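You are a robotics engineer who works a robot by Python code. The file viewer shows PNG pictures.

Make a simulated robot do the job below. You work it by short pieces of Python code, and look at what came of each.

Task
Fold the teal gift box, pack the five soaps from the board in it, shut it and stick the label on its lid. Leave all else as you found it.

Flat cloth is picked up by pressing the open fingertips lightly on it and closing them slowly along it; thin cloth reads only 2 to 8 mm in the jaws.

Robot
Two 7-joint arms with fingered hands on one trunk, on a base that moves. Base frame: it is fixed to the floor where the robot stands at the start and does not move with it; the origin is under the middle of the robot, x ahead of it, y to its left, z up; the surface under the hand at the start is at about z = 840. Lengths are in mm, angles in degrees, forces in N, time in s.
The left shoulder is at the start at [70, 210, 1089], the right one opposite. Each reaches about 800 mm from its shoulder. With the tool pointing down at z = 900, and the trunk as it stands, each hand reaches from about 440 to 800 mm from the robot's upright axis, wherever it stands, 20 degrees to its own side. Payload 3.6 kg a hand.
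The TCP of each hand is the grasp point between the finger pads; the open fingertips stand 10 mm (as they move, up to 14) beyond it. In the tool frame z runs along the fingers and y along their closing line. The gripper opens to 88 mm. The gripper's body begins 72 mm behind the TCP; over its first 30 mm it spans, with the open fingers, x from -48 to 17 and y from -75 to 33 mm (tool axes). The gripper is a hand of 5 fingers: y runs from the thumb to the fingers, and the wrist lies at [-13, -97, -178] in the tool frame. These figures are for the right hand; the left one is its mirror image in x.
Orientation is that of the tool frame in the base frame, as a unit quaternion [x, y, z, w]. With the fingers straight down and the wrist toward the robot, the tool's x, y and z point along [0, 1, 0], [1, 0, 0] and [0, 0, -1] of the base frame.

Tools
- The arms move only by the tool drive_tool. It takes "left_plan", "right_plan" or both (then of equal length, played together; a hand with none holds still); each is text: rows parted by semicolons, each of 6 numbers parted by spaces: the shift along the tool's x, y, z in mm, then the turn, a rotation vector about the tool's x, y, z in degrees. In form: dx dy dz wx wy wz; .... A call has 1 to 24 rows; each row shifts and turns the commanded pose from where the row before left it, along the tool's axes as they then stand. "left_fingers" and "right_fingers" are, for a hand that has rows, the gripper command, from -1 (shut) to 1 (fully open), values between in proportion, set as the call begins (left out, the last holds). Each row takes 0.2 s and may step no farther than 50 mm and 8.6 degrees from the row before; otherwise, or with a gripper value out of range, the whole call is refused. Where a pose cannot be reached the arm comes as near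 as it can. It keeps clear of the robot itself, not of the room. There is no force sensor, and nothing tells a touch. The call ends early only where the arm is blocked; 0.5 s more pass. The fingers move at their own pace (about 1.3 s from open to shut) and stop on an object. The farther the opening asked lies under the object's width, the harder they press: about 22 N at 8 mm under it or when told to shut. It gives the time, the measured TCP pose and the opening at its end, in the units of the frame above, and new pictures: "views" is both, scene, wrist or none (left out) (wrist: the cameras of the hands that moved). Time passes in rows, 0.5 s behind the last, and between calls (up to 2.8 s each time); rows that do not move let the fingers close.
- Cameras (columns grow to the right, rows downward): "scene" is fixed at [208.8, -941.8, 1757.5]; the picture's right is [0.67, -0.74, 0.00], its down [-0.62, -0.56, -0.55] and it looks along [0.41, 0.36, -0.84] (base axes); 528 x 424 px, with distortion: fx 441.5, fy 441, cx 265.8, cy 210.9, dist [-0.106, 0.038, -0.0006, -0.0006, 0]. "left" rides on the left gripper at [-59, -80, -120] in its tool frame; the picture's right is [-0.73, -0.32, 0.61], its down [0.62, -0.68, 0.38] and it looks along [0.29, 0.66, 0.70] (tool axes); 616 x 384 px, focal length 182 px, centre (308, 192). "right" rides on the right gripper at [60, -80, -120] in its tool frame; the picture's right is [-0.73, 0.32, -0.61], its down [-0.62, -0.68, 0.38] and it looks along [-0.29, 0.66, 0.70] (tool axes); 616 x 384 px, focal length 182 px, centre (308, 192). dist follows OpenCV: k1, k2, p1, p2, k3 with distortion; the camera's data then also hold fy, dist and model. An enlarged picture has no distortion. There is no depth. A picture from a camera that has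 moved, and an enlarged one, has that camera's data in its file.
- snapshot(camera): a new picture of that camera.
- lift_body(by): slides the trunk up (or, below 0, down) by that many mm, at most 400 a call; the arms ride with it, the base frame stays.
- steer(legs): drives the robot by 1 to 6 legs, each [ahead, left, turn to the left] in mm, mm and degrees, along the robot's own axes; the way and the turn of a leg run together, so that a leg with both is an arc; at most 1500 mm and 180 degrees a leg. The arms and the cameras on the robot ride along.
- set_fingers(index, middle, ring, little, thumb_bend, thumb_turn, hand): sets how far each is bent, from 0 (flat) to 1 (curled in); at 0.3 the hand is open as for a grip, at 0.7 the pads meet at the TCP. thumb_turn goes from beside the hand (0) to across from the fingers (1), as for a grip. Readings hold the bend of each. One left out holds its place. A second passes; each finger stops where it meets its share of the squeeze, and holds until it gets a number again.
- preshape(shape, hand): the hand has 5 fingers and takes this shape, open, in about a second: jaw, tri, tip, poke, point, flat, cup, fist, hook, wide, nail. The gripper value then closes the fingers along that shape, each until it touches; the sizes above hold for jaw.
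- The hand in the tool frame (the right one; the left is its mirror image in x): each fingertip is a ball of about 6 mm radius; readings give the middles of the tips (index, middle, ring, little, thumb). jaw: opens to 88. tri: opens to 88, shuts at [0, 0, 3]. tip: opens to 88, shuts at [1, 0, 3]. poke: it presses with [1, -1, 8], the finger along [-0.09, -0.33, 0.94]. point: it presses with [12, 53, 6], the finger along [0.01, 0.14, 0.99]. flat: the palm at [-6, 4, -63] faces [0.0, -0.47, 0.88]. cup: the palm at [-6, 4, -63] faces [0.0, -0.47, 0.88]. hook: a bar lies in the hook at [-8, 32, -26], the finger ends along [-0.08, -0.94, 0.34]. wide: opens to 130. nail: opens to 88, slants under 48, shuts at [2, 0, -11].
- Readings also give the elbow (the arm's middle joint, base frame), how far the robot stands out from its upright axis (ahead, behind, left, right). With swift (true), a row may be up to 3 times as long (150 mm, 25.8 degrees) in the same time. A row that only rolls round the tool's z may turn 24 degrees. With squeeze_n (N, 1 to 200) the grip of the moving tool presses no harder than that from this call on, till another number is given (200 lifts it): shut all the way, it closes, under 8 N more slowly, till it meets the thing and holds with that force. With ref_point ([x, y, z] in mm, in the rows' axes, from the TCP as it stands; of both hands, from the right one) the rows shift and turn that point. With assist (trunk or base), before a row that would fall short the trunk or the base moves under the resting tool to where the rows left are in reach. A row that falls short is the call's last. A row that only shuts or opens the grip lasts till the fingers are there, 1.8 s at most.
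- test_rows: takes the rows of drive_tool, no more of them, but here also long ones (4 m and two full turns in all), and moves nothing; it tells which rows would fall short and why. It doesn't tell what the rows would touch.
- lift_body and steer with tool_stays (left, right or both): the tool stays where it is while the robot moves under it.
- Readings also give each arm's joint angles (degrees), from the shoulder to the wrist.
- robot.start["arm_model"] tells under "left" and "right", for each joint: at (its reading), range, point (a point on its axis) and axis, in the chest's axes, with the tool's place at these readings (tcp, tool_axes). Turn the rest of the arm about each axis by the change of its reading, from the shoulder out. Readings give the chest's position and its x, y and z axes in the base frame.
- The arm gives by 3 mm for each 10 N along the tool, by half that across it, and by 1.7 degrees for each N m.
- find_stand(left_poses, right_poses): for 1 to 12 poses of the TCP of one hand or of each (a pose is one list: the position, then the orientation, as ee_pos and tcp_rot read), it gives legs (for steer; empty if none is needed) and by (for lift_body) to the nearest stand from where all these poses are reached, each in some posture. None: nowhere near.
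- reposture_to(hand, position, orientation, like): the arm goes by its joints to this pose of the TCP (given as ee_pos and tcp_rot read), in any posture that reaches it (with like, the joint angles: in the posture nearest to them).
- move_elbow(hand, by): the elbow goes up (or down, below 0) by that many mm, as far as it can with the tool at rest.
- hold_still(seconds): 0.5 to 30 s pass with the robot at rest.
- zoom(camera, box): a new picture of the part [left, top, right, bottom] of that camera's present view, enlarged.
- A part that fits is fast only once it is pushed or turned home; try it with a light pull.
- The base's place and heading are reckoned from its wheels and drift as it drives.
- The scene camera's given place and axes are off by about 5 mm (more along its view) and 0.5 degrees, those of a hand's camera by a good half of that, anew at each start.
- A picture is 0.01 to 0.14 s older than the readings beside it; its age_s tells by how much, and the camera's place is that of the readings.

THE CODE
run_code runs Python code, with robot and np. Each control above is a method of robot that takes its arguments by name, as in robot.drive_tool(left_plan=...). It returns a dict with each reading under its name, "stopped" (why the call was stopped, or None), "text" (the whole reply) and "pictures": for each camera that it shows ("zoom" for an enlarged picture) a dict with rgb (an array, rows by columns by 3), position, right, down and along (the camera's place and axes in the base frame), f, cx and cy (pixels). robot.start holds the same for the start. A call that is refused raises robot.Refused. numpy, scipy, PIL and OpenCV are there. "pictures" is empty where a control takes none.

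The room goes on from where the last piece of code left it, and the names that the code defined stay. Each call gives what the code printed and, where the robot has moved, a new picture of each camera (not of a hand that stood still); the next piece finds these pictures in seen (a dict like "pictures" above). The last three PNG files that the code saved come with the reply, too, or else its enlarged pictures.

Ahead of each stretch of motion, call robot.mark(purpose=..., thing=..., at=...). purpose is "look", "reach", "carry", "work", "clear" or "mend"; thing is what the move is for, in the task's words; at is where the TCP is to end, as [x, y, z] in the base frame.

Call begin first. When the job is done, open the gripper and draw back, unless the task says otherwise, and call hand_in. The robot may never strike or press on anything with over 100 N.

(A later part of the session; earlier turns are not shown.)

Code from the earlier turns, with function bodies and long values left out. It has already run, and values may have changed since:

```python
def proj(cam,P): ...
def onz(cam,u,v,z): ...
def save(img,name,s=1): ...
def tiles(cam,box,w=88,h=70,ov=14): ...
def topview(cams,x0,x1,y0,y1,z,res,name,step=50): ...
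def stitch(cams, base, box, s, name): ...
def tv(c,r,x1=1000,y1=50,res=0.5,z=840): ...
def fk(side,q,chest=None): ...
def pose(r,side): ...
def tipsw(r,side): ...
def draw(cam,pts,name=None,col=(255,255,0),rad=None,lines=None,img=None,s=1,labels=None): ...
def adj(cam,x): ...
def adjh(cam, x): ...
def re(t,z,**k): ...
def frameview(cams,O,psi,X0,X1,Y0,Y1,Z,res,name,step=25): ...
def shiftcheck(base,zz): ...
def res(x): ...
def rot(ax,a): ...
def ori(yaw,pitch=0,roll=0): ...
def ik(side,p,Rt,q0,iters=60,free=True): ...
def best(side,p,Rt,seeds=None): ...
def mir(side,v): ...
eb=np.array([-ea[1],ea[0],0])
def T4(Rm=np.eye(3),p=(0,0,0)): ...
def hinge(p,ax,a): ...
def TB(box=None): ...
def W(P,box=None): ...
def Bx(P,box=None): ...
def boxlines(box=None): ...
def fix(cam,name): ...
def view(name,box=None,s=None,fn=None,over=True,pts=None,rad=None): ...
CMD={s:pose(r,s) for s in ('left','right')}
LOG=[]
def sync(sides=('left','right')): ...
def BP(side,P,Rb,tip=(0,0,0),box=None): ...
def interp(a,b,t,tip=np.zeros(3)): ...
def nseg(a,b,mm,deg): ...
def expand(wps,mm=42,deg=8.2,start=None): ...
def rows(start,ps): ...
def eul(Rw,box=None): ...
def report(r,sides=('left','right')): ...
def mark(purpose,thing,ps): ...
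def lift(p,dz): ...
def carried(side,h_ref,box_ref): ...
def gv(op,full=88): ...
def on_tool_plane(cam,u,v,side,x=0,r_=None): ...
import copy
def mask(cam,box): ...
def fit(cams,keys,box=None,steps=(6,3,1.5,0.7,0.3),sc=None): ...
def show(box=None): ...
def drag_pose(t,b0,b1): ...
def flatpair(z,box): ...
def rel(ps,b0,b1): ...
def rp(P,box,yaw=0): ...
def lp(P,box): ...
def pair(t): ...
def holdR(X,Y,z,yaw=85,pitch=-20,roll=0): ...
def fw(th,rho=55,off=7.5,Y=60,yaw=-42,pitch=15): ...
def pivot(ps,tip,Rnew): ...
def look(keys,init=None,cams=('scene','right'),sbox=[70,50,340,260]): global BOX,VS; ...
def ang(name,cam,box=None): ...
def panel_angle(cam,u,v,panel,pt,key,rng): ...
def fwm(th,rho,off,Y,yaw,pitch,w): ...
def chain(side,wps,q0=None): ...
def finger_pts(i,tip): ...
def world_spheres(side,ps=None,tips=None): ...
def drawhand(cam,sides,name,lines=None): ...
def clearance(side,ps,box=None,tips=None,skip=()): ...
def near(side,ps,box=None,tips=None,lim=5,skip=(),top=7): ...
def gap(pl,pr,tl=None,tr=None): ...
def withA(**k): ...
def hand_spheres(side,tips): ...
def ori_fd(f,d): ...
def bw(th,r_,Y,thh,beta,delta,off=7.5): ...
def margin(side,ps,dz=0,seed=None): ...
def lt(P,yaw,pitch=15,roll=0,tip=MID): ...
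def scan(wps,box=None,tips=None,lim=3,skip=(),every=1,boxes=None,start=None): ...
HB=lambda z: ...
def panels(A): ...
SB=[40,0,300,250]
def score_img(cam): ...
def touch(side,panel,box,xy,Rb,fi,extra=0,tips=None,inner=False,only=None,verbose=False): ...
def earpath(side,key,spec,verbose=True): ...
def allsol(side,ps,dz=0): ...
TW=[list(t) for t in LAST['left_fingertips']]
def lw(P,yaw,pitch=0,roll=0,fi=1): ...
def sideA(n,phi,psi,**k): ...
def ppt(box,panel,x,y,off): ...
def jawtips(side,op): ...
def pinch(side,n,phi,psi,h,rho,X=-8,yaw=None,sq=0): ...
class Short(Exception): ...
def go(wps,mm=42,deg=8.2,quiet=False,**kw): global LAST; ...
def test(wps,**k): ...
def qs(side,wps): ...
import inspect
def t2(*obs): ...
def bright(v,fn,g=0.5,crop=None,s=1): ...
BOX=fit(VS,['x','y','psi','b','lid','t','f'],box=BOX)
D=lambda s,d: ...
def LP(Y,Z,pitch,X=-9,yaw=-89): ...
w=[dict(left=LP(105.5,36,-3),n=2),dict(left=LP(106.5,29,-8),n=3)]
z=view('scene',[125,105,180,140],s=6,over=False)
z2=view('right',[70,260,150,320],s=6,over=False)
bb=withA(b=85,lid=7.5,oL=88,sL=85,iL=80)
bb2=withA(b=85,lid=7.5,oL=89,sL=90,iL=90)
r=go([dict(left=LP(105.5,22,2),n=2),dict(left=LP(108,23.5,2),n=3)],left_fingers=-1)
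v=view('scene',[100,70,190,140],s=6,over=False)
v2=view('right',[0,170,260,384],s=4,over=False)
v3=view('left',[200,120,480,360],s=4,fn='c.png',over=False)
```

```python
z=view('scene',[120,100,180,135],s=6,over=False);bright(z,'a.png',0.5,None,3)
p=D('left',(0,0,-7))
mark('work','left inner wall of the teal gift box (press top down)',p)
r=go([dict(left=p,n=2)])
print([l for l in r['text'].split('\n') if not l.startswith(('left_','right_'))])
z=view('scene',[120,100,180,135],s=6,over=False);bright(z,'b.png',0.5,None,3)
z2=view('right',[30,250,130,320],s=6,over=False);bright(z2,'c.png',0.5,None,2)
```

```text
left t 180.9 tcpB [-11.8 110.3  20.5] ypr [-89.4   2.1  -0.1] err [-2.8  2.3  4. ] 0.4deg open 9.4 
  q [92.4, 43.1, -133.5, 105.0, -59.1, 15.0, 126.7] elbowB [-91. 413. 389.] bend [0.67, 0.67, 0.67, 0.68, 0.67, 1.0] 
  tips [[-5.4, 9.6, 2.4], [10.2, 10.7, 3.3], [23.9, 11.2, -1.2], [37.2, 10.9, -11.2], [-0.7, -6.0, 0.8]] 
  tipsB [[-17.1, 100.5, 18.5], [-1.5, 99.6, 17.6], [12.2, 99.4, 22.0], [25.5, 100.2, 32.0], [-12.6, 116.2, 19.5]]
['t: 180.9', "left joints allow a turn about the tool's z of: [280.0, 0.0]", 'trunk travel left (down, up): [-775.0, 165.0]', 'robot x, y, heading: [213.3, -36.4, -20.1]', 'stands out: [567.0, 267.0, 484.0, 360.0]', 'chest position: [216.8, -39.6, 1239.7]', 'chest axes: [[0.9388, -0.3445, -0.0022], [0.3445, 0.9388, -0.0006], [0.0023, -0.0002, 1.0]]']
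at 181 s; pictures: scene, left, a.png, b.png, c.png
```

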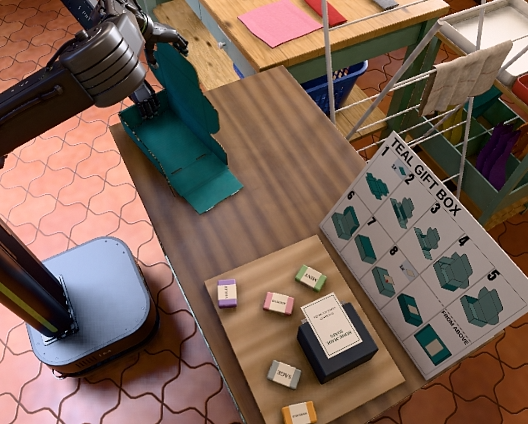

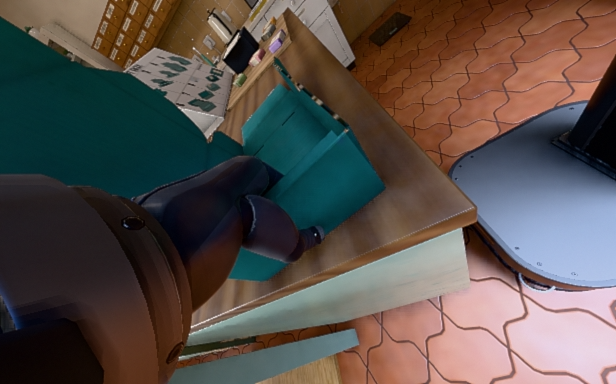

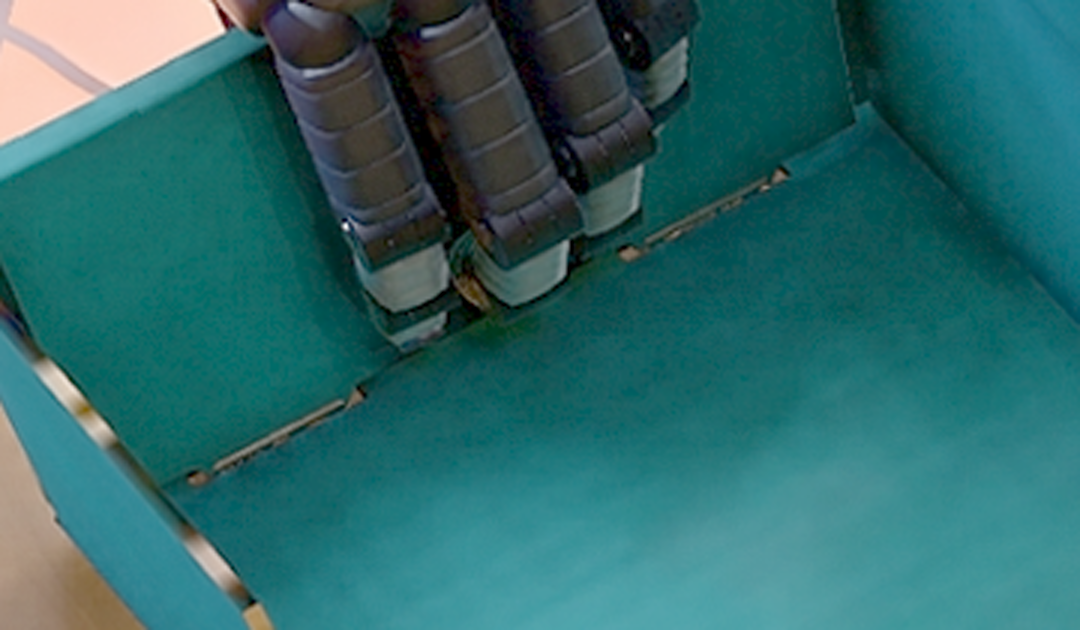

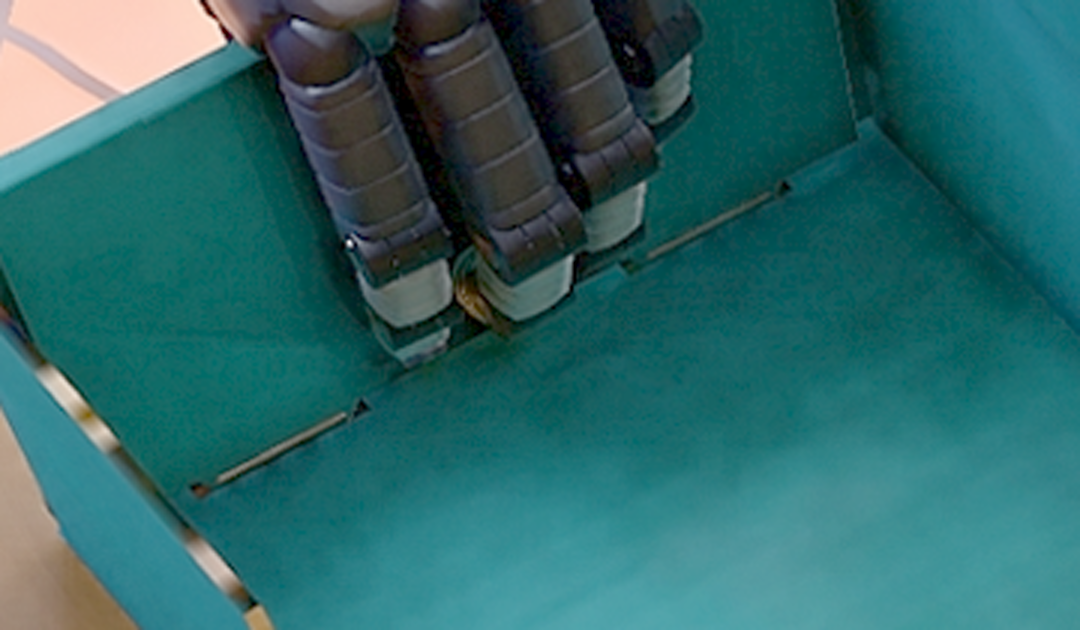

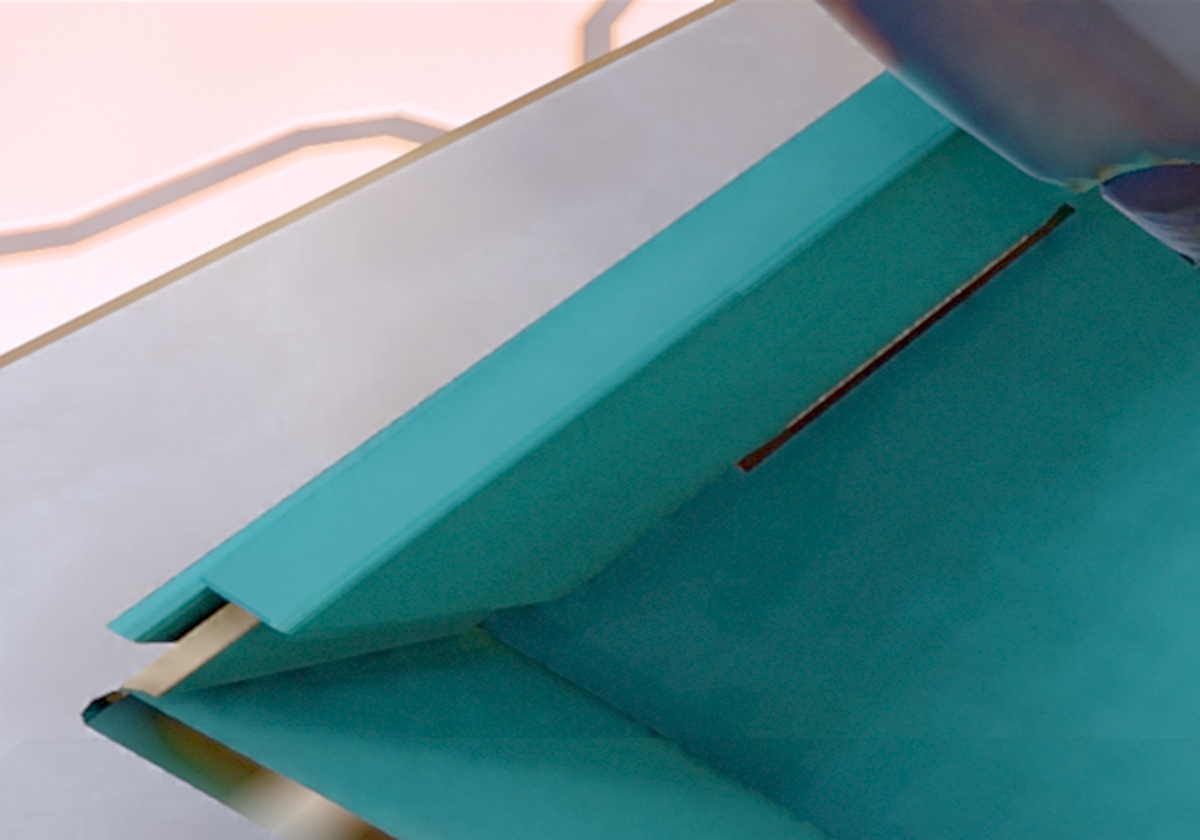

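```python
print([l for r_ in LOG for l in r_['text'].split('\n') if 'click' in l.lower() or 'heard' in l.lower()])
BOX['A'].update(oL=90,sL=90,iL=90,f=85,b=85,efL=90,ebL=90,t=0)
look(['x','y','psi','b','lid','t','f','efR','ebR','wR'],sbox=SB)
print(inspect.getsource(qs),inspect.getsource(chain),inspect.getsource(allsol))
print([(j['at'],j['range']) for j in robot.start['arm_model']['right']['joints']] if 'joints' in robot.start['arm_model']['right'] else robot.start['arm_model']['right'])
```

```text
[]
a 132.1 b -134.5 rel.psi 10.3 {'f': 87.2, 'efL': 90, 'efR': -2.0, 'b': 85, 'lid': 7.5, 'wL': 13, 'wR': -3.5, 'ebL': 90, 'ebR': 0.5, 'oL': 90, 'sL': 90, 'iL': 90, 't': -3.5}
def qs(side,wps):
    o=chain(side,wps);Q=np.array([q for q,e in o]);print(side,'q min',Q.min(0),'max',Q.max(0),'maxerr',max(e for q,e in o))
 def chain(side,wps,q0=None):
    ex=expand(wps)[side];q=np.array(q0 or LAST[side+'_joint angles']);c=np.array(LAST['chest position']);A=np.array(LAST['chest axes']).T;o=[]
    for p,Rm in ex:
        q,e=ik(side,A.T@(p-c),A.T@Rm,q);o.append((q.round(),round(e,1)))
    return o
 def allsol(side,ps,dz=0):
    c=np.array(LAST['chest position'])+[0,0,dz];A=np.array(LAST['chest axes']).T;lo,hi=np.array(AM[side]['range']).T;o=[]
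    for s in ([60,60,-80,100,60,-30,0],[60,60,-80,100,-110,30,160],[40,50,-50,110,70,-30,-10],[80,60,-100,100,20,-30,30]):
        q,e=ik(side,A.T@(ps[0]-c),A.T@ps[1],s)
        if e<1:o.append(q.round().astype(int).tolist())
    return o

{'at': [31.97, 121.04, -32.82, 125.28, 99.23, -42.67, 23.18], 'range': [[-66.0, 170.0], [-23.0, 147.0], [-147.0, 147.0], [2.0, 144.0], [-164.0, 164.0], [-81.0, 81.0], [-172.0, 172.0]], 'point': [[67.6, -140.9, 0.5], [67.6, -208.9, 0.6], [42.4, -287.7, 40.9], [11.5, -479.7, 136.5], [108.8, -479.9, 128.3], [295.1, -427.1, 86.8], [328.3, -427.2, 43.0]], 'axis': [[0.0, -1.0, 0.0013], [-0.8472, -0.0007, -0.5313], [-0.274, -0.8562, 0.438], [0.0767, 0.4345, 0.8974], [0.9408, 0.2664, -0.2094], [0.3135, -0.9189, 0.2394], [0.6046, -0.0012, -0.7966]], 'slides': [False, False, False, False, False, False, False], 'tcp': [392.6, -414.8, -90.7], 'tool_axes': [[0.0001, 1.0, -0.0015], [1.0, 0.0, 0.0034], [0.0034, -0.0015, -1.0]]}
at 181 s; pictures: a.png, b.png
```

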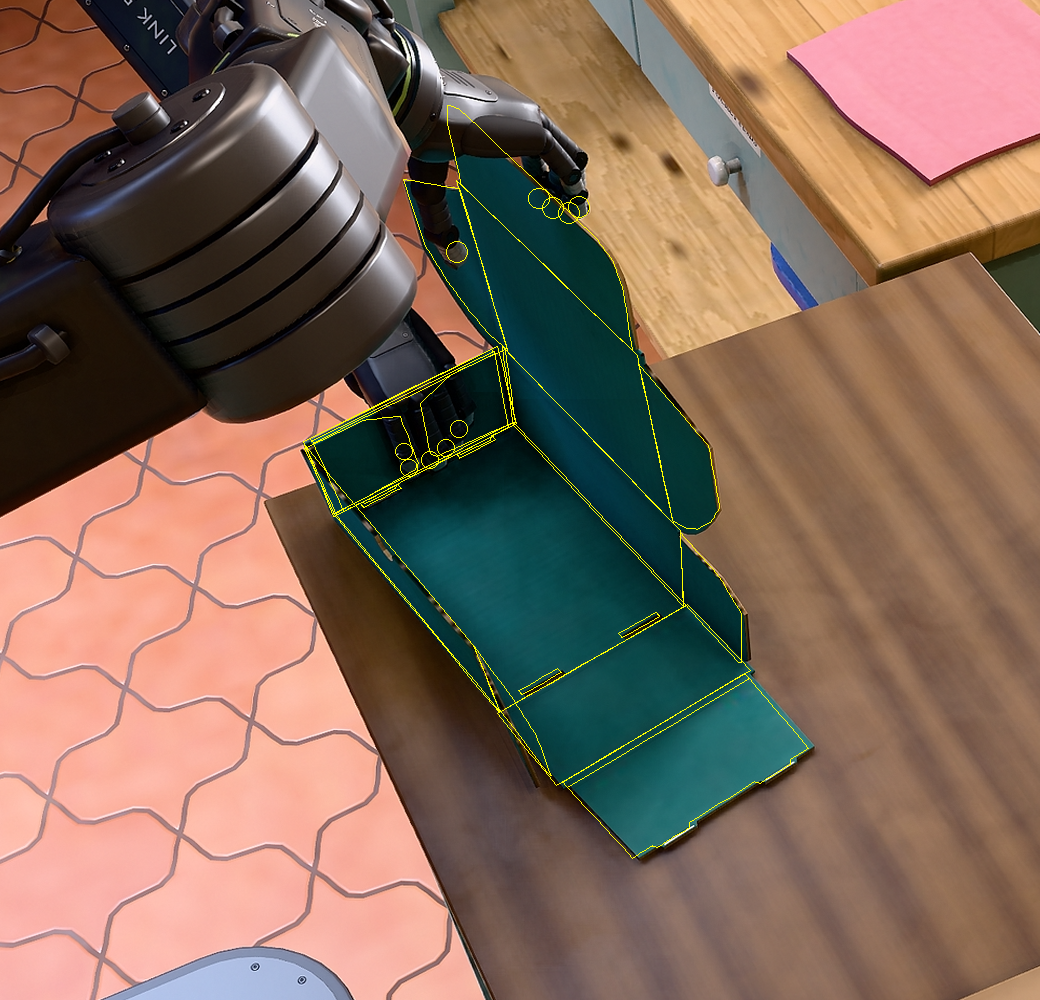

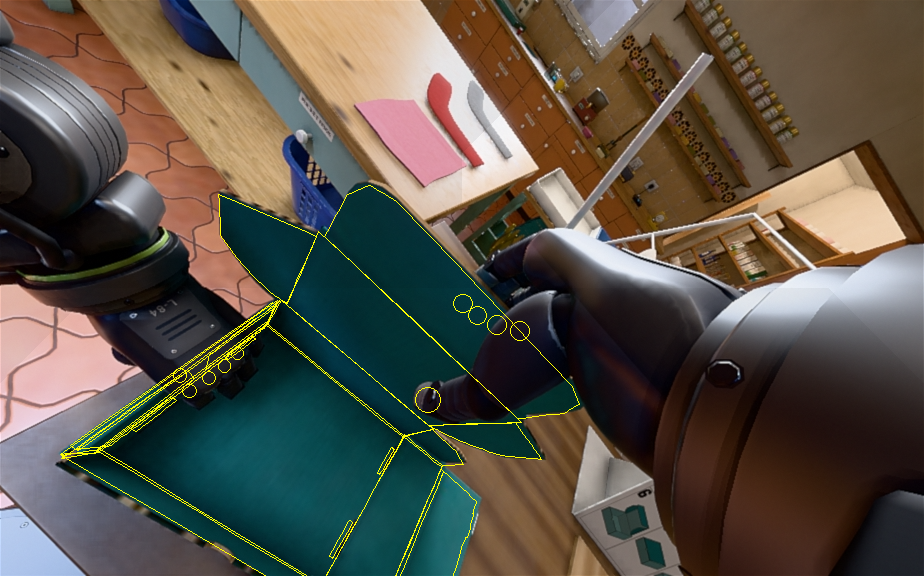

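```python
BOX['A'].update(f=85,efR=-11,b=84,lid=0,t=0,wR=-1)
TWr=[mir('left',np.array(t)).tolist() for t in TW];print(TWr)
def earpath2(side,key,spec,tips,verbose=True):
    sx=1 if key[1]=='b' else -1;sy=1 if key[2]=='L' else -1;out=[]
    for e,d,h,yaw,pitch,fi,ex in spec:
        b=withA(**{key:e});p=touch(side,key,b,(sx*(73.5+h),sy*(110+d)),ori(yaw,pitch),fi,ex,tips=tips,verbose=verbose)
        if verbose: print(e,Bx(p[0]).round(),near(side,p,b,tips,lim=6,skip=(key,)),allsol(side,p)[:1])
        out.append({side:p,'mm':22})
    return out
EB=earpath2('right','ebR',[(0,52,30,85,0,0,-10),(20,52,30,85,0,0,0),(45,52,28,85,0,0,2),(70,54,26,82,0,0,3),(95,56,24,76,-2,0,4),(118,52,24,70,-4,1,5),(136,50,24,66,-6,2,6)],TWr)
BOX['A']['ebR']=72
EF=earpath2('right','efR',[(-11,50,30,95,0,2,-10),(15,50,30,97,0,2,0),(45,52,30,100,0,2,2),(70,54,28,102,0,2,3),(95,54,26,105,-2,2,4),(118,52,26,110,-4,1,5),(136,52,26,114,-6,0,6)],TWr)
BOX['A']['ebR']=0
```

```text
[[5.3, 70.5, -13.3], [-9.7, 70.7, -12.2], [-23.8, 70.2, -14.0], [-37.9, 66.4, -31.3], [-0.3, -71.2, -13.2]]
   contact index2 [ 125. -176.] shift 6
0 [ 100. -233.   15.]  [[67, 24, -81, 31, 118, -74, -100]]
   contact index2 [ 118. -170.] shift 1
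20 [  67. -233.   19.]  [[65, 35, -82, 53, 117, -68, -91]]
   contact indextip [ 102. -162.] shift -0
45 [  43. -222.   19.]  [[64, 41, -84, 64, 116, -64, -86]]
   contact indextip [ 100. -164.] shift -0
70 [  23. -204.   19.]  [[63, 45, -85, 75, 113, -58, -77]]
   contact indextip [  98. -166.] shift -0
95 [   8. -179.   20.]  [[64, 47, -89, 85, 106, -50, -62]]
   contact ringtip [ 101. -148.] shift 1
118 [  -5. -153.   23.]  [[65, 48, -91, 94, 95, -45, -44]]
   contact littletip [ 116. -148.] shift 2
136 [ -12. -132.   22.]  [[65, 47, -92, 98, 85, -45, -29]]
   contact little2 [-130. -180.] shift 23
-11 [-144. -223.   13.]  [[57, 69, -90, 107, 110, -53, -84]]
   contact littletip [-119. -166.] shift 15
15 [-100. -237.   16.]  [[59, 63, -87, 97, 113, -60, -89]]
   contact littletip [-119. -174.] shift 10
45 [ -62. -232.   19.]  [[61, 56, -86, 88, 114, -65, -92]]
   contact littletip [-117. -179.] shift 5
70 [ -37. -211.   19.]  [[62, 50, -86, 83, 114, -67, -92]]
   contact ringtip [-100. -164.] shift -0
95 [ -27. -184.   20.]  [[65, 45, -88, 83, 111, -67, -89]]
   contact indextip [-102. -147.] shift 2
118 [ -12. -160.   24.]  [[67, 40, -89, 80, 109, -69, -89]]
   contact indextip [-100. -162.] shift -0
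136 [  -4. -137.   25.]  [[68, 36, -91, 79, 107, -70, -89]]
at 181 s; pictures: none, as the robot has not moved
```

```python
off=lift(CMD['right'],40)
def RPz(X,Y,Z,yaw,pitch=0,roll=0): return BP('right',(X,Y,Z),ori(yaw,pitch,roll))
w1=[dict(right=RPz(50,-160,290,45,0)),dict(right=RPz(85,-275,170,78,0)),dict(right=RPz(100,-268,45,85,0)),dict(right=EB[0]['right'],mm=25)]
st=dict(CMD);st['right']=off
scan(w1,tips=dict(right=TWr),lim=12,start=st)
w2=[dict(right=RPz(-15,-200,30,80,0)),dict(right=RPz(-55,-268,26,90,0)),dict(right=RPz(-140,-268,20,95,0)),dict(right=EF[0]['right'],mm=25)]
st['right']=EB[-1]['right'];print('--')
scan(w2,box=withA(ebR=75),tips=dict(right=TWr),lim=12,start=st)
allw=[dict(right=off)]+w1+EB[1:]+w2+EF[1:]
qs('right',allw);print(test([dict(right=off)]+w1+EB[1:]))
```

```text
row 16 right: index1/ebR 8, index2/ebR 9
--
 row 1 right: littletip/ebR -7, ring1/ebR -5, little2/ebR -4
 row 2 right: middletip/ebR -1, middle2/ebR -0, ringtip/ebR 1
 row 8 right: littletip/efR 11
 row 9 right: little2/efR 9, little1/efR 9
right q min [  71.   22. -122.   27.   76.  -76. -104.] max [120.  71. -97. 111. 134. -28.  77.] maxerr 0.2
right 29 rows: every row is in reach
True
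at 181 s; pictures: scene
```

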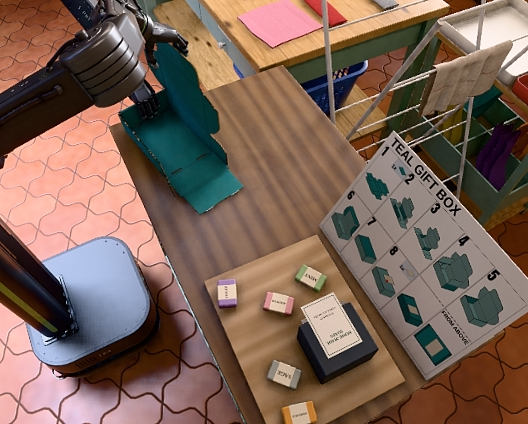

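```python
mark('reach','right back ear of the teal gift box',EB[0]['right'])
r=go([dict(right=off,left=D('left',(0,0,-4)),n=2)],quiet=True)
LAST=robot.preshape(shape='wide',hand='right')
r=go(w1)
mark('work','right back ear of the teal gift box',EB[-1]['right'])
r=go(EB[1:]+[dict(right=EB[-1]['right'],n=3)])
report(r,['left'])
look(['x','y','psi','b','lid','t','f','efR','wR'],dict(ebR=134),sbox=SB)
```

```text
right t 187.6 tcpB [ 102.6 -233.6   13.7] ypr [85.1 -0.   0. ] err [ 3.1 -0.9 -1.6] 0.1deg open 129.8 
  q [69.8, 22.2, -91.7, 27.9, 128.3, -72.7, -102.1] elbowB [-164. -286.  298.] bend [0.13, 0.15, 0.12, 0.0, 0.0, 1.0] 
  tips [[4.9, 69.8, -11.9], [-9.4, 70.9, -11.0], [-23.0, 71.1, -13.4], [-38.4, 65.1, -32.3], [0.3, -71.6, -12.8]] 
  tipsB [[103.7, -163.7, 25.6], [118.0, -163.8, 24.7], [131.6, -164.7, 27.1], [146.4, -172.0, 46.0], [96.3, -305.0, 26.5]]
right t 191.5 tcpB [ -11.8 -134.    19.4] ypr [66.1 -6.   0.1] err [ 0.4 -1.7 -3.1] 0.1deg open 129.9 
  q [84.2, 42.4, -118.5, 97.6, 97.9, -30.0, -30.1] elbowB [-217. -378.  362.] bend [0.13, 0.15, 0.12, 0.0, 0.0, 1.0] 
  tips [[5.3, 70.8, -12.2], [-9.4, 70.9, -11.0], [-23.0, 71.1, -13.4], [-39.9, 67.0, -33.9], [0.3, -71.6, -12.8]] 
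  tipsB [[12.4, -66.4, 24.1], [25.8, -72.3, 22.9], [38.5, -77.4, 25.2], [53.1, -86.1, 46.0], [-40.4, -197.8, 39.6]]
left t 191.5 tcpB [ -9.4 109.5  19.9] ypr [-91.3   2.   -0. ] err [-3.1  1.1  7.4] 0.5deg open 10.8 
  q [91.8, 42.9, -133.2, 104.4, -58.9, 15.1, 126.3] elbowB [-78. 413. 387.] bend [0.69, 0.7, 0.68, 0.68, 0.67, 1.0] 
  tips [[-3.7, 9.0, 3.0], [9.3, 9.1, 0.8], [22.1, 9.8, -0.7], [35.7, 10.8, -11.2], [1.3, -6.9, 1.3]] 
  tipsB [[-13.3, 100.5, 17.2], [-0.3, 100.2, 19.4], [12.5, 99.3, 20.9], [26.1, 98.3, 31.4], [-8.0, 116.4, 18.4]]
a 132.4 b -137.5 rel.psi 10.3 {'f': 81.0, 'efL': 90, 'efR': 7.0, 'b': 93.0, 'lid': -9.0, 'wL': 13, 'wR': 4.0, 'ebL': 90, 'ebR': 134, 'oL': 90, 'sL': 90, 'iL': 90, 't': 13.5}
at 192 s; pictures: scene, right, a.png, b.png
```

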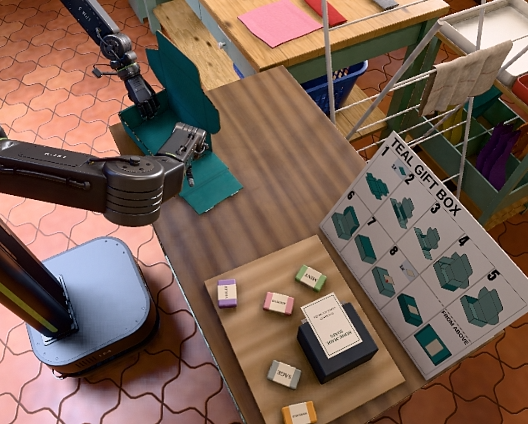

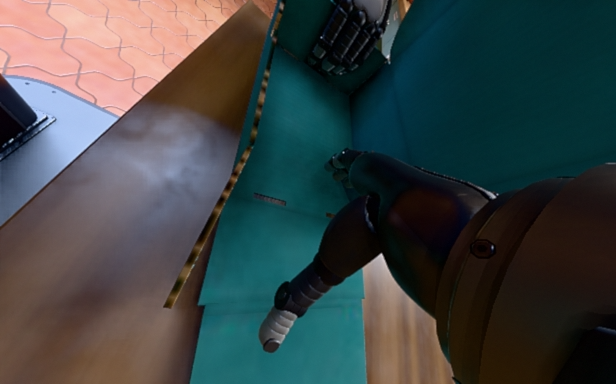

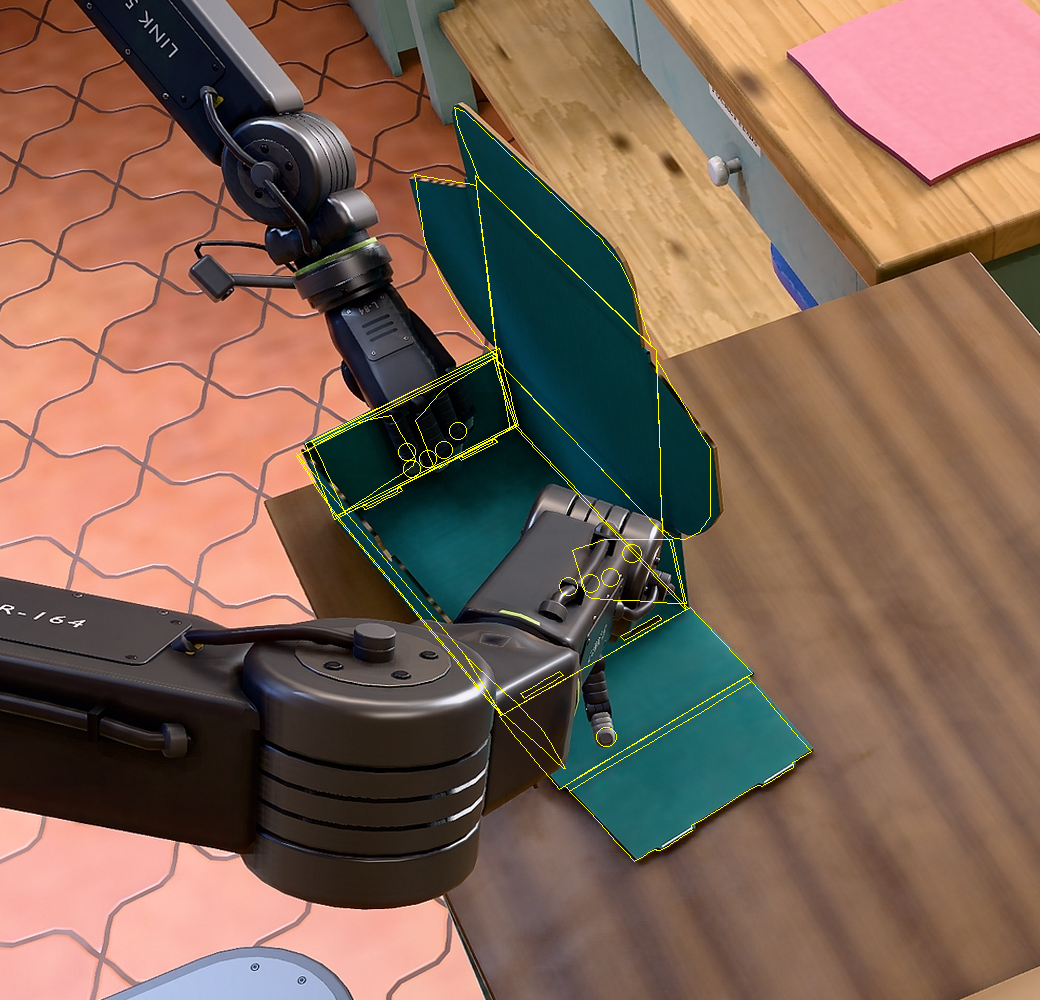

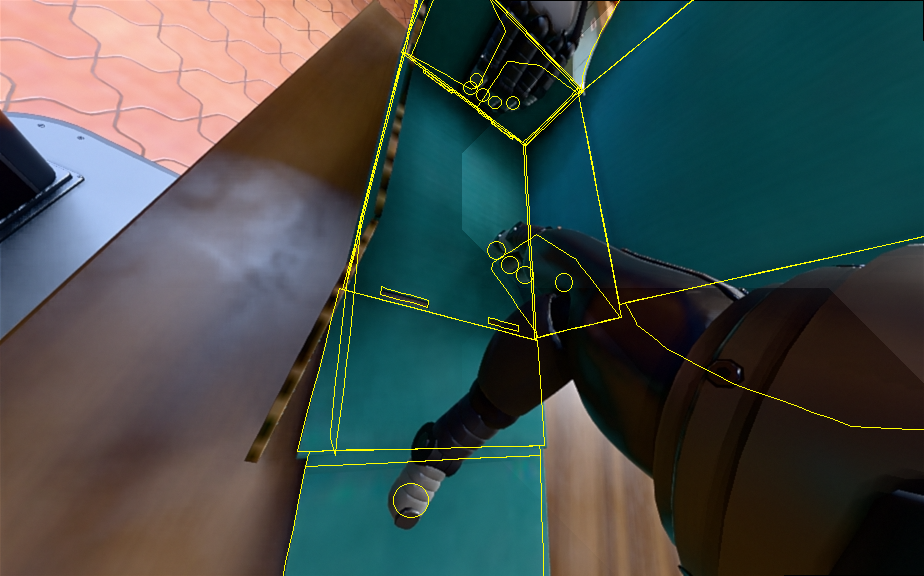

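```python
BOX['A'].update(f=85,efR=-11,b=85,lid=0,t=0,wR=0,ebR=72);BOX['O']=BOX['O']+1.5*eb
mark('reach','right front ear of the teal gift box',EF[0]['right'])
r=go(w2,quiet=True)
mark('work','right front ear of the teal gift box',EF[-1]['right'])
r=go(EF[1:]+[dict(right=EF[-1]['right'],n=3)])
report(r,['left'])
look(['x','y','psi','lid'],dict(efR=134),sbox=SB)
```

```text
right t 198.0 tcpB [  -0.6 -139.7   25.1] ypr [113.2  -4.4  -1.5] err [ 3.8 -4.1  0.5] 2.3deg open 129.9 
  q [76.6, 35.8, -103.7, 79.1, 118.4, -62.6, -93.1] elbowB [-195. -345.  328.] bend [0.13, 0.14, 0.12, 0.0, 0.0, 1.0] 
  tips [[5.3, 70.8, -12.2], [-9.7, 71.7, -12.0], [-28.0, 70.2, -14.7], [-38.7, 64.9, -32.1], [0.3, -71.6, -12.8]] 
  tipsB [[-33.9, -76.2, 31.7], [-20.4, -69.4, 31.8], [-3.2, -63.4, 35.0], [7.8, -63.0, 53.1], [26.4, -204.7, 43.4]]
left t 198.0 tcpB [ -6.1 113.2  16.4] ypr [-90.7   1.8  -0.1] err [0.2 3.2 3.9] 0.2deg open 9.1 
  q [92.4, 43.3, -133.7, 104.8, -59.1, 14.9, 126.7] elbowB [-76. 418. 385.] bend [0.71, 0.72, 0.71, 0.68, 0.65, 1.0] 
  tips [[-5.3, 6.9, 1.0], [8.3, 3.8, -0.2], [22.7, 6.1, -1.4], [35.7, 10.8, -11.2], [-2.1, -9.8, 2.0]] 
  tipsB [[-11.5, 106.3, 15.6], [2.2, 109.3, 16.7], [16.5, 106.8, 18.0], [29.5, 102.3, 27.9], [-8.1, 122.9, 14.1]]
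a 162.8 b -84.1 rel.psi 33.0 {'f': 85, 'efL': 90, 'efR': 134, 'b': 85, 'lid': 4.8, 'wL': 13, 'wR': 0, 'ebL': 90, 'ebR': 72, 'oL': 90, 'sL': 90, 'iL': 90, 't': 0}
at 198 s; pictures: scene, right, a.png, b.png
```

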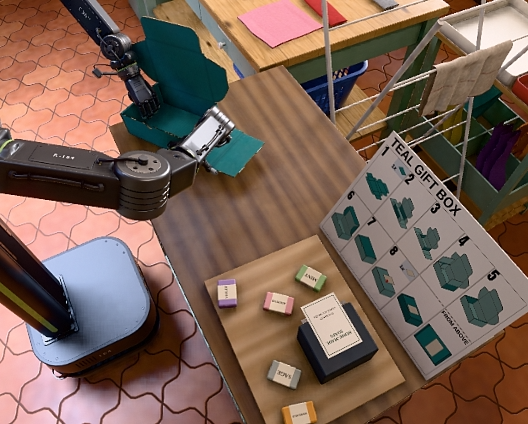

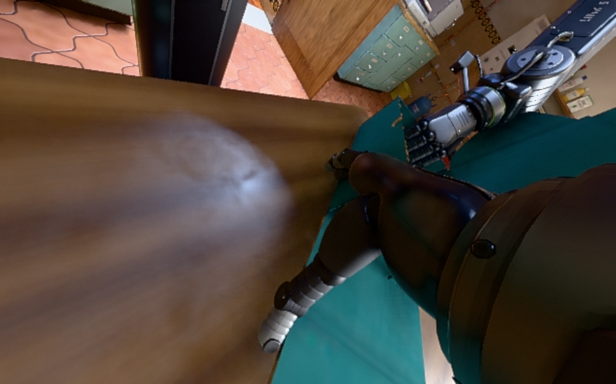

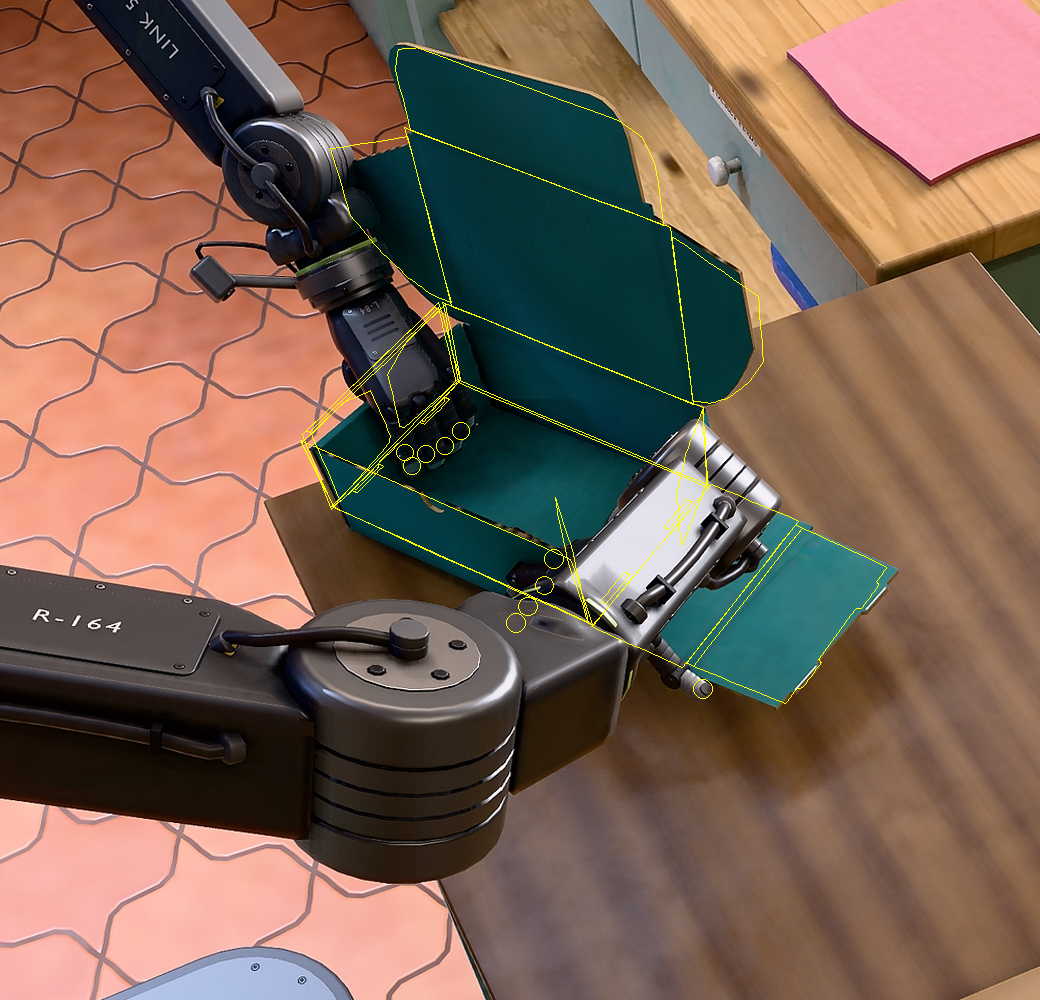

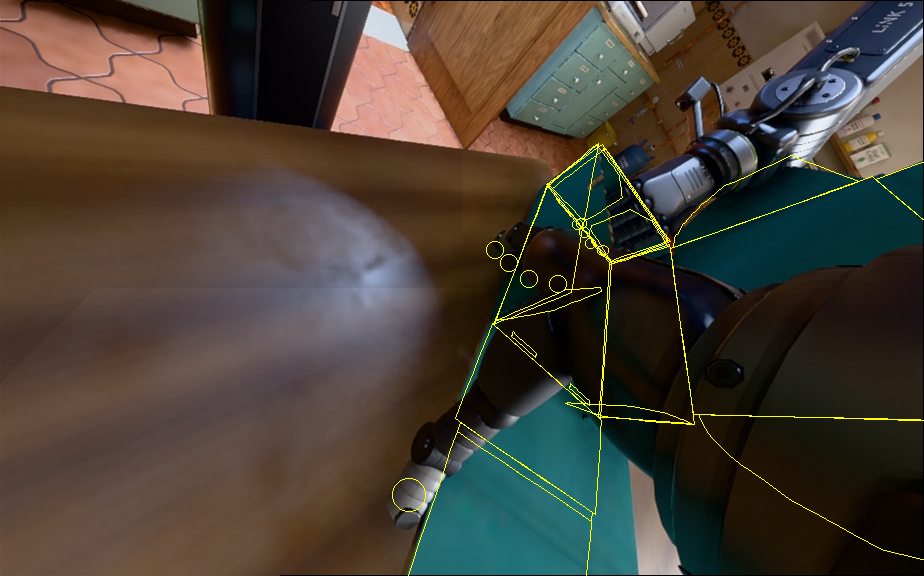

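```python
v=view('scene',[100,0,280,190],s=5.5,over=False);bright(v,'a.png',0.6)
v2=view('right',[200,60,480,384],s=3,over=False);bright(v2,'b.png',0.55)
v3=view('left',[120,0,480,330],s=3,over=False);bright(v3,'c.png',0.6)
```

```text
at 198 s; pictures: a.png, b.png, c.png
```

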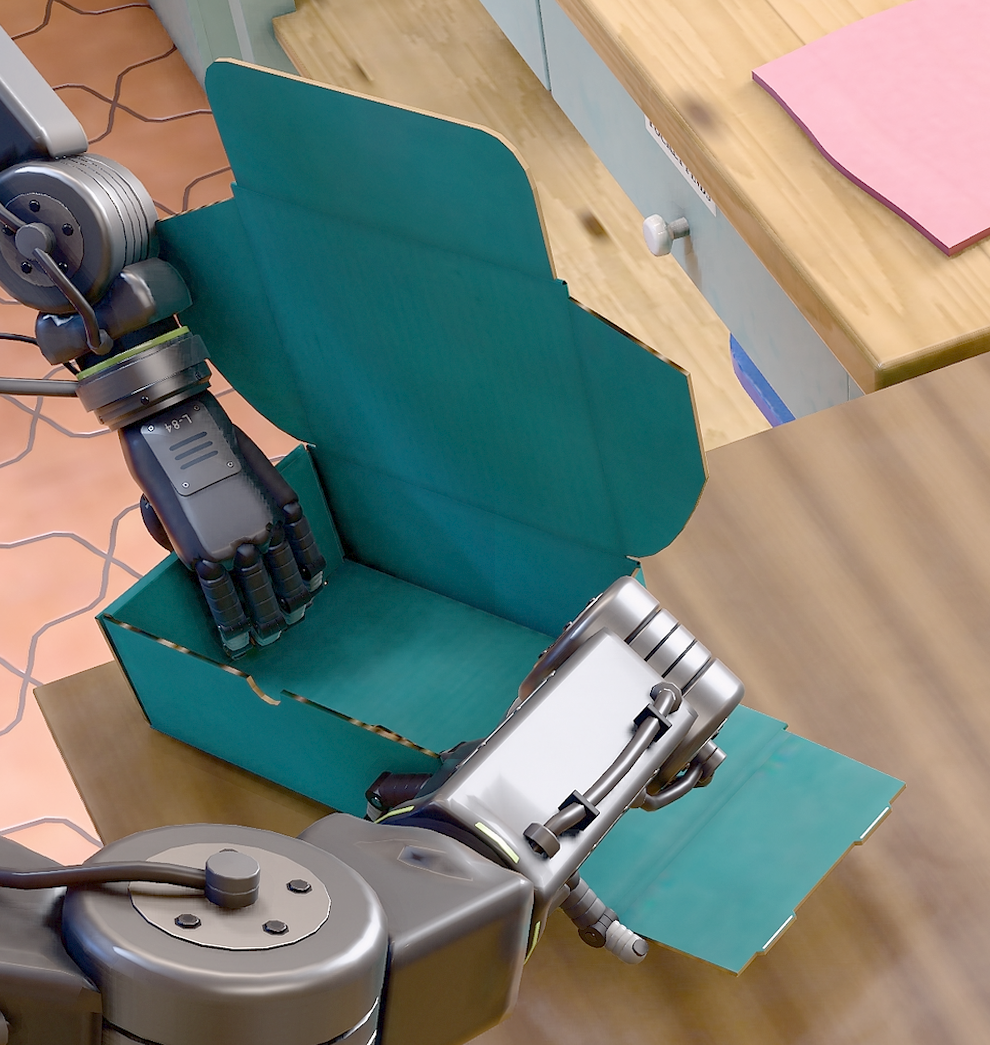

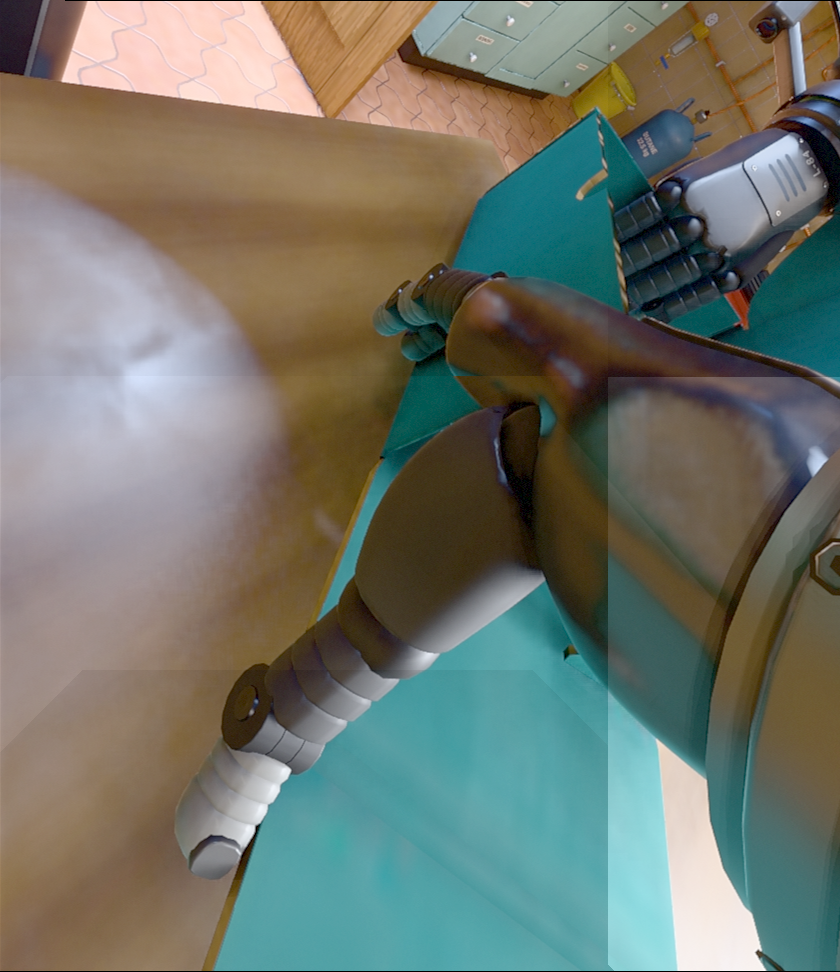

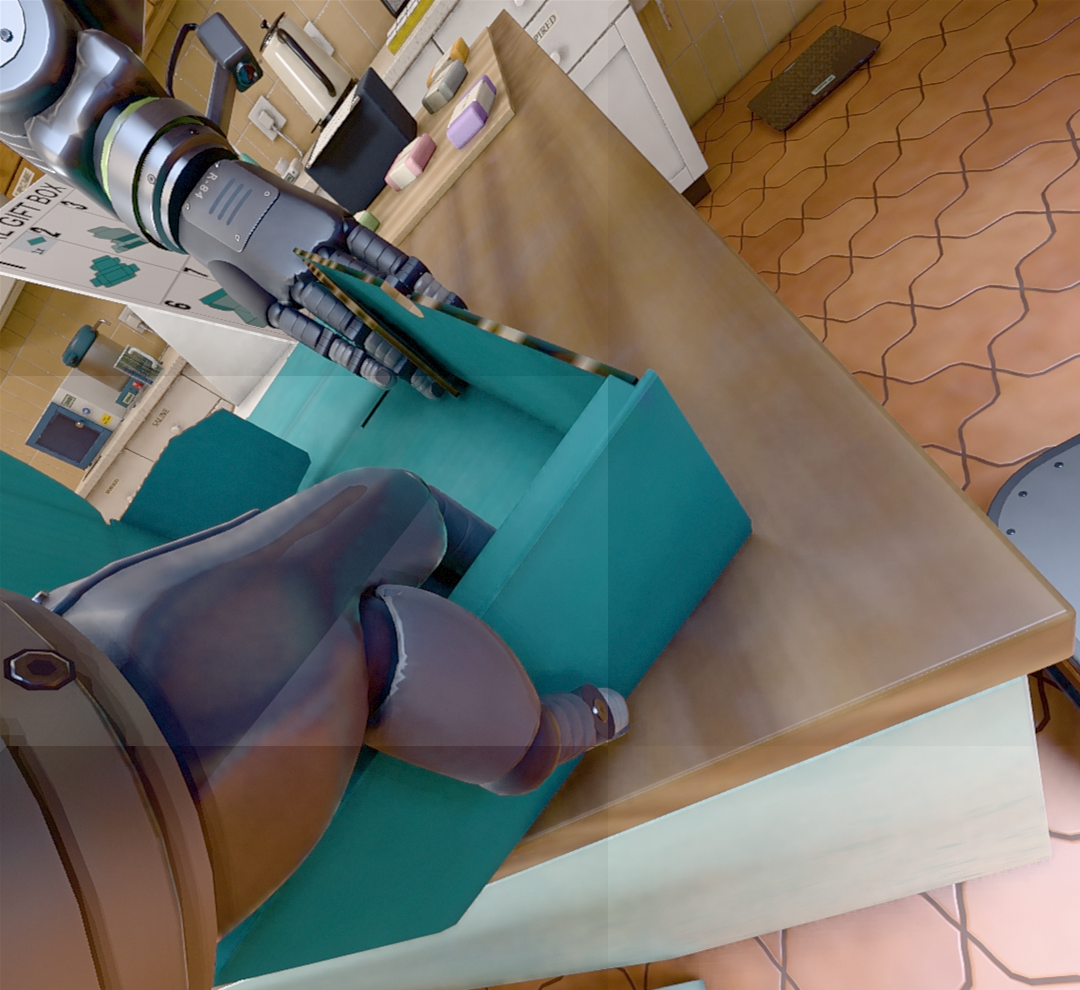

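```python
from scipy.optimize import least_squares
def pfit(obs,keys,box=None,tilts=True):
    """obs: (cam,u,v,panel,x,y,zoff)"""
    box=copy.deepcopy(box or BOX)
    def mk(x):
        b=copy.deepcopy(box);b['O']=box['O']+np.array([x[0],x[1],0]);b['psi']=box['psi']+x[2]
        for k,d in zip(keys,x[3:]): b['A'][k]=box['A'].get(k,0)+d
        return b
    def res(x):
        b=mk(x);o=[]
        for c,u,v_,pn,px,py,zo in obs:
            P=W(ppt(b,pn,px,py,zo),b);o+=list((proj(c,P)[0]-[u,v_])*np.linalg.norm(c['position']-P)/c['f'])
        return np.array(o)
    s=least_squares(res,np.zeros(3+len(keys)),loss='soft_l1',f_scale=2);print('res mm',np.linalg.norm(s.fun.reshape(-1,2),axis=1).round(1));return mk(s.x)
obs=[(v,97,617,'f',-143.5,110,1.5),(v,152,728,'base',-75,112,1.5),(v,738,973,'iR',-67.5,-259,0),(v,906,785,'iR',67.5,-259,0),(v,787,722,'oR',75,-184,0),(v,305,444,'oL',75,184,0),
     (v3,752,530,'base',-75,113,1.5),(v3,652,369,'oL',-75,184,1.5),(v3,295,251,'f',-143.5,-110,0),(v3,457,926,'base',75,113,1.5),(v2,598,109,'f',-143.5,110,0),(v2,480,200,'base',-75,112,1.5),(v2,382,458,'base',-75,-111,0),(v3,463,395,'efR',-78,-177,0),(v3,308,455,'ebR',78,-177,0),(v,565,282,'lid',287.5,-102,0),(v,232,184,'lid',287.5,102,0),(v,691,372,'wR',260,-163,0)]
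b=copy.deepcopy(BOX);b['A'].update(tiltr=3,tilt=1,efR=150)
BOX=pfit(obs,['tiltr','tilt','f','efR','ebR','b','lid','wR','oR'],b);show()
tp=np.vstack([tipsw(LAST,'left'),tipsw(LAST,'right')])
for c,n in zip((v,v2,v3),'abc'): draw(c,tp,n+'.png',lines=boxlines(),rad=6)
report(LAST)
```

```text
res mm [1.8 1.8 0.9 0.3 0.6 3.3 1.2 0.8 2.5 0.6 3.8 0.9 2.9 1.6 1.5 0.9 0.6 0.3]
a 165.5 b -116.2 rel.psi 28.6 {'f': np.float64(89.5), 'efL': 90, 'efR': np.float64(173.1), 'b': np.float64(85.4), 'lid': np.float64(4.2), 'wL': 13, 'wR': np.float64(-1.6), 'ebL': 90, 'ebR': np.float64(77.7), 'oL': 90, 'sL': 90, 'iL': 90, 't': 0, 'tiltr': np.float64(8.1), 'tilt': np.float64(0.4), 'oR': np.float64(-1.6)}
left t 198.0 tcpB [ -8.9 107.8  16.4] ypr [-109.     1.8   -0.1] err [1.2 3.  3.9] 0.2deg open 9.1 
  q [92.4, 43.3, -133.7, 104.8, -59.1, 14.9, 126.7] elbowB [ 20. 419. 385.] bend [0.71, 0.72, 0.71, 0.68, 0.65, 1.0] 
  tips [[-5.3, 6.9, 1.0], [8.3, 3.8, -0.2], [22.7, 6.1, -1.4], [35.7, 10.8, -11.2], [-2.1, -9.8, 2.0]] 
  tipsB [[-16.2, 103.0, 15.6], [-2.3, 101.5, 16.7], [10.6, 94.7, 18.0], [21.5, 86.3, 27.9], [-7.8, 117.7, 14.1]]
right t 198.0 tcpB [ -82.9 -134.1   25.1] ypr [95.  -4.4 -1.5] err [ 2.3 -5.1  0.5] 2.3deg open 129.9 
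  q [76.6, 35.8, -103.7, 79.1, 118.4, -62.6, -93.1] elbowB [-332. -268.  328.] bend [0.13, 0.14, 0.12, 0.0, 0.0, 1.0] 
  tips [[5.3, 70.8, -12.2], [-9.7, 71.7, -12.0], [-28.0, 70.2, -14.7], [-38.7, 64.9, -32.1], [0.3, -71.6, -12.8]] 
  tipsB [[-94.6, -63.3, 31.7], [-79.7, -61.1, 31.8], [-61.5, -60.8, 35.0], [-50.9, -63.9, 53.1], [-77.6, -204.3, 43.4]]
at 198 s; pictures: a.png, b.png, c.png
```

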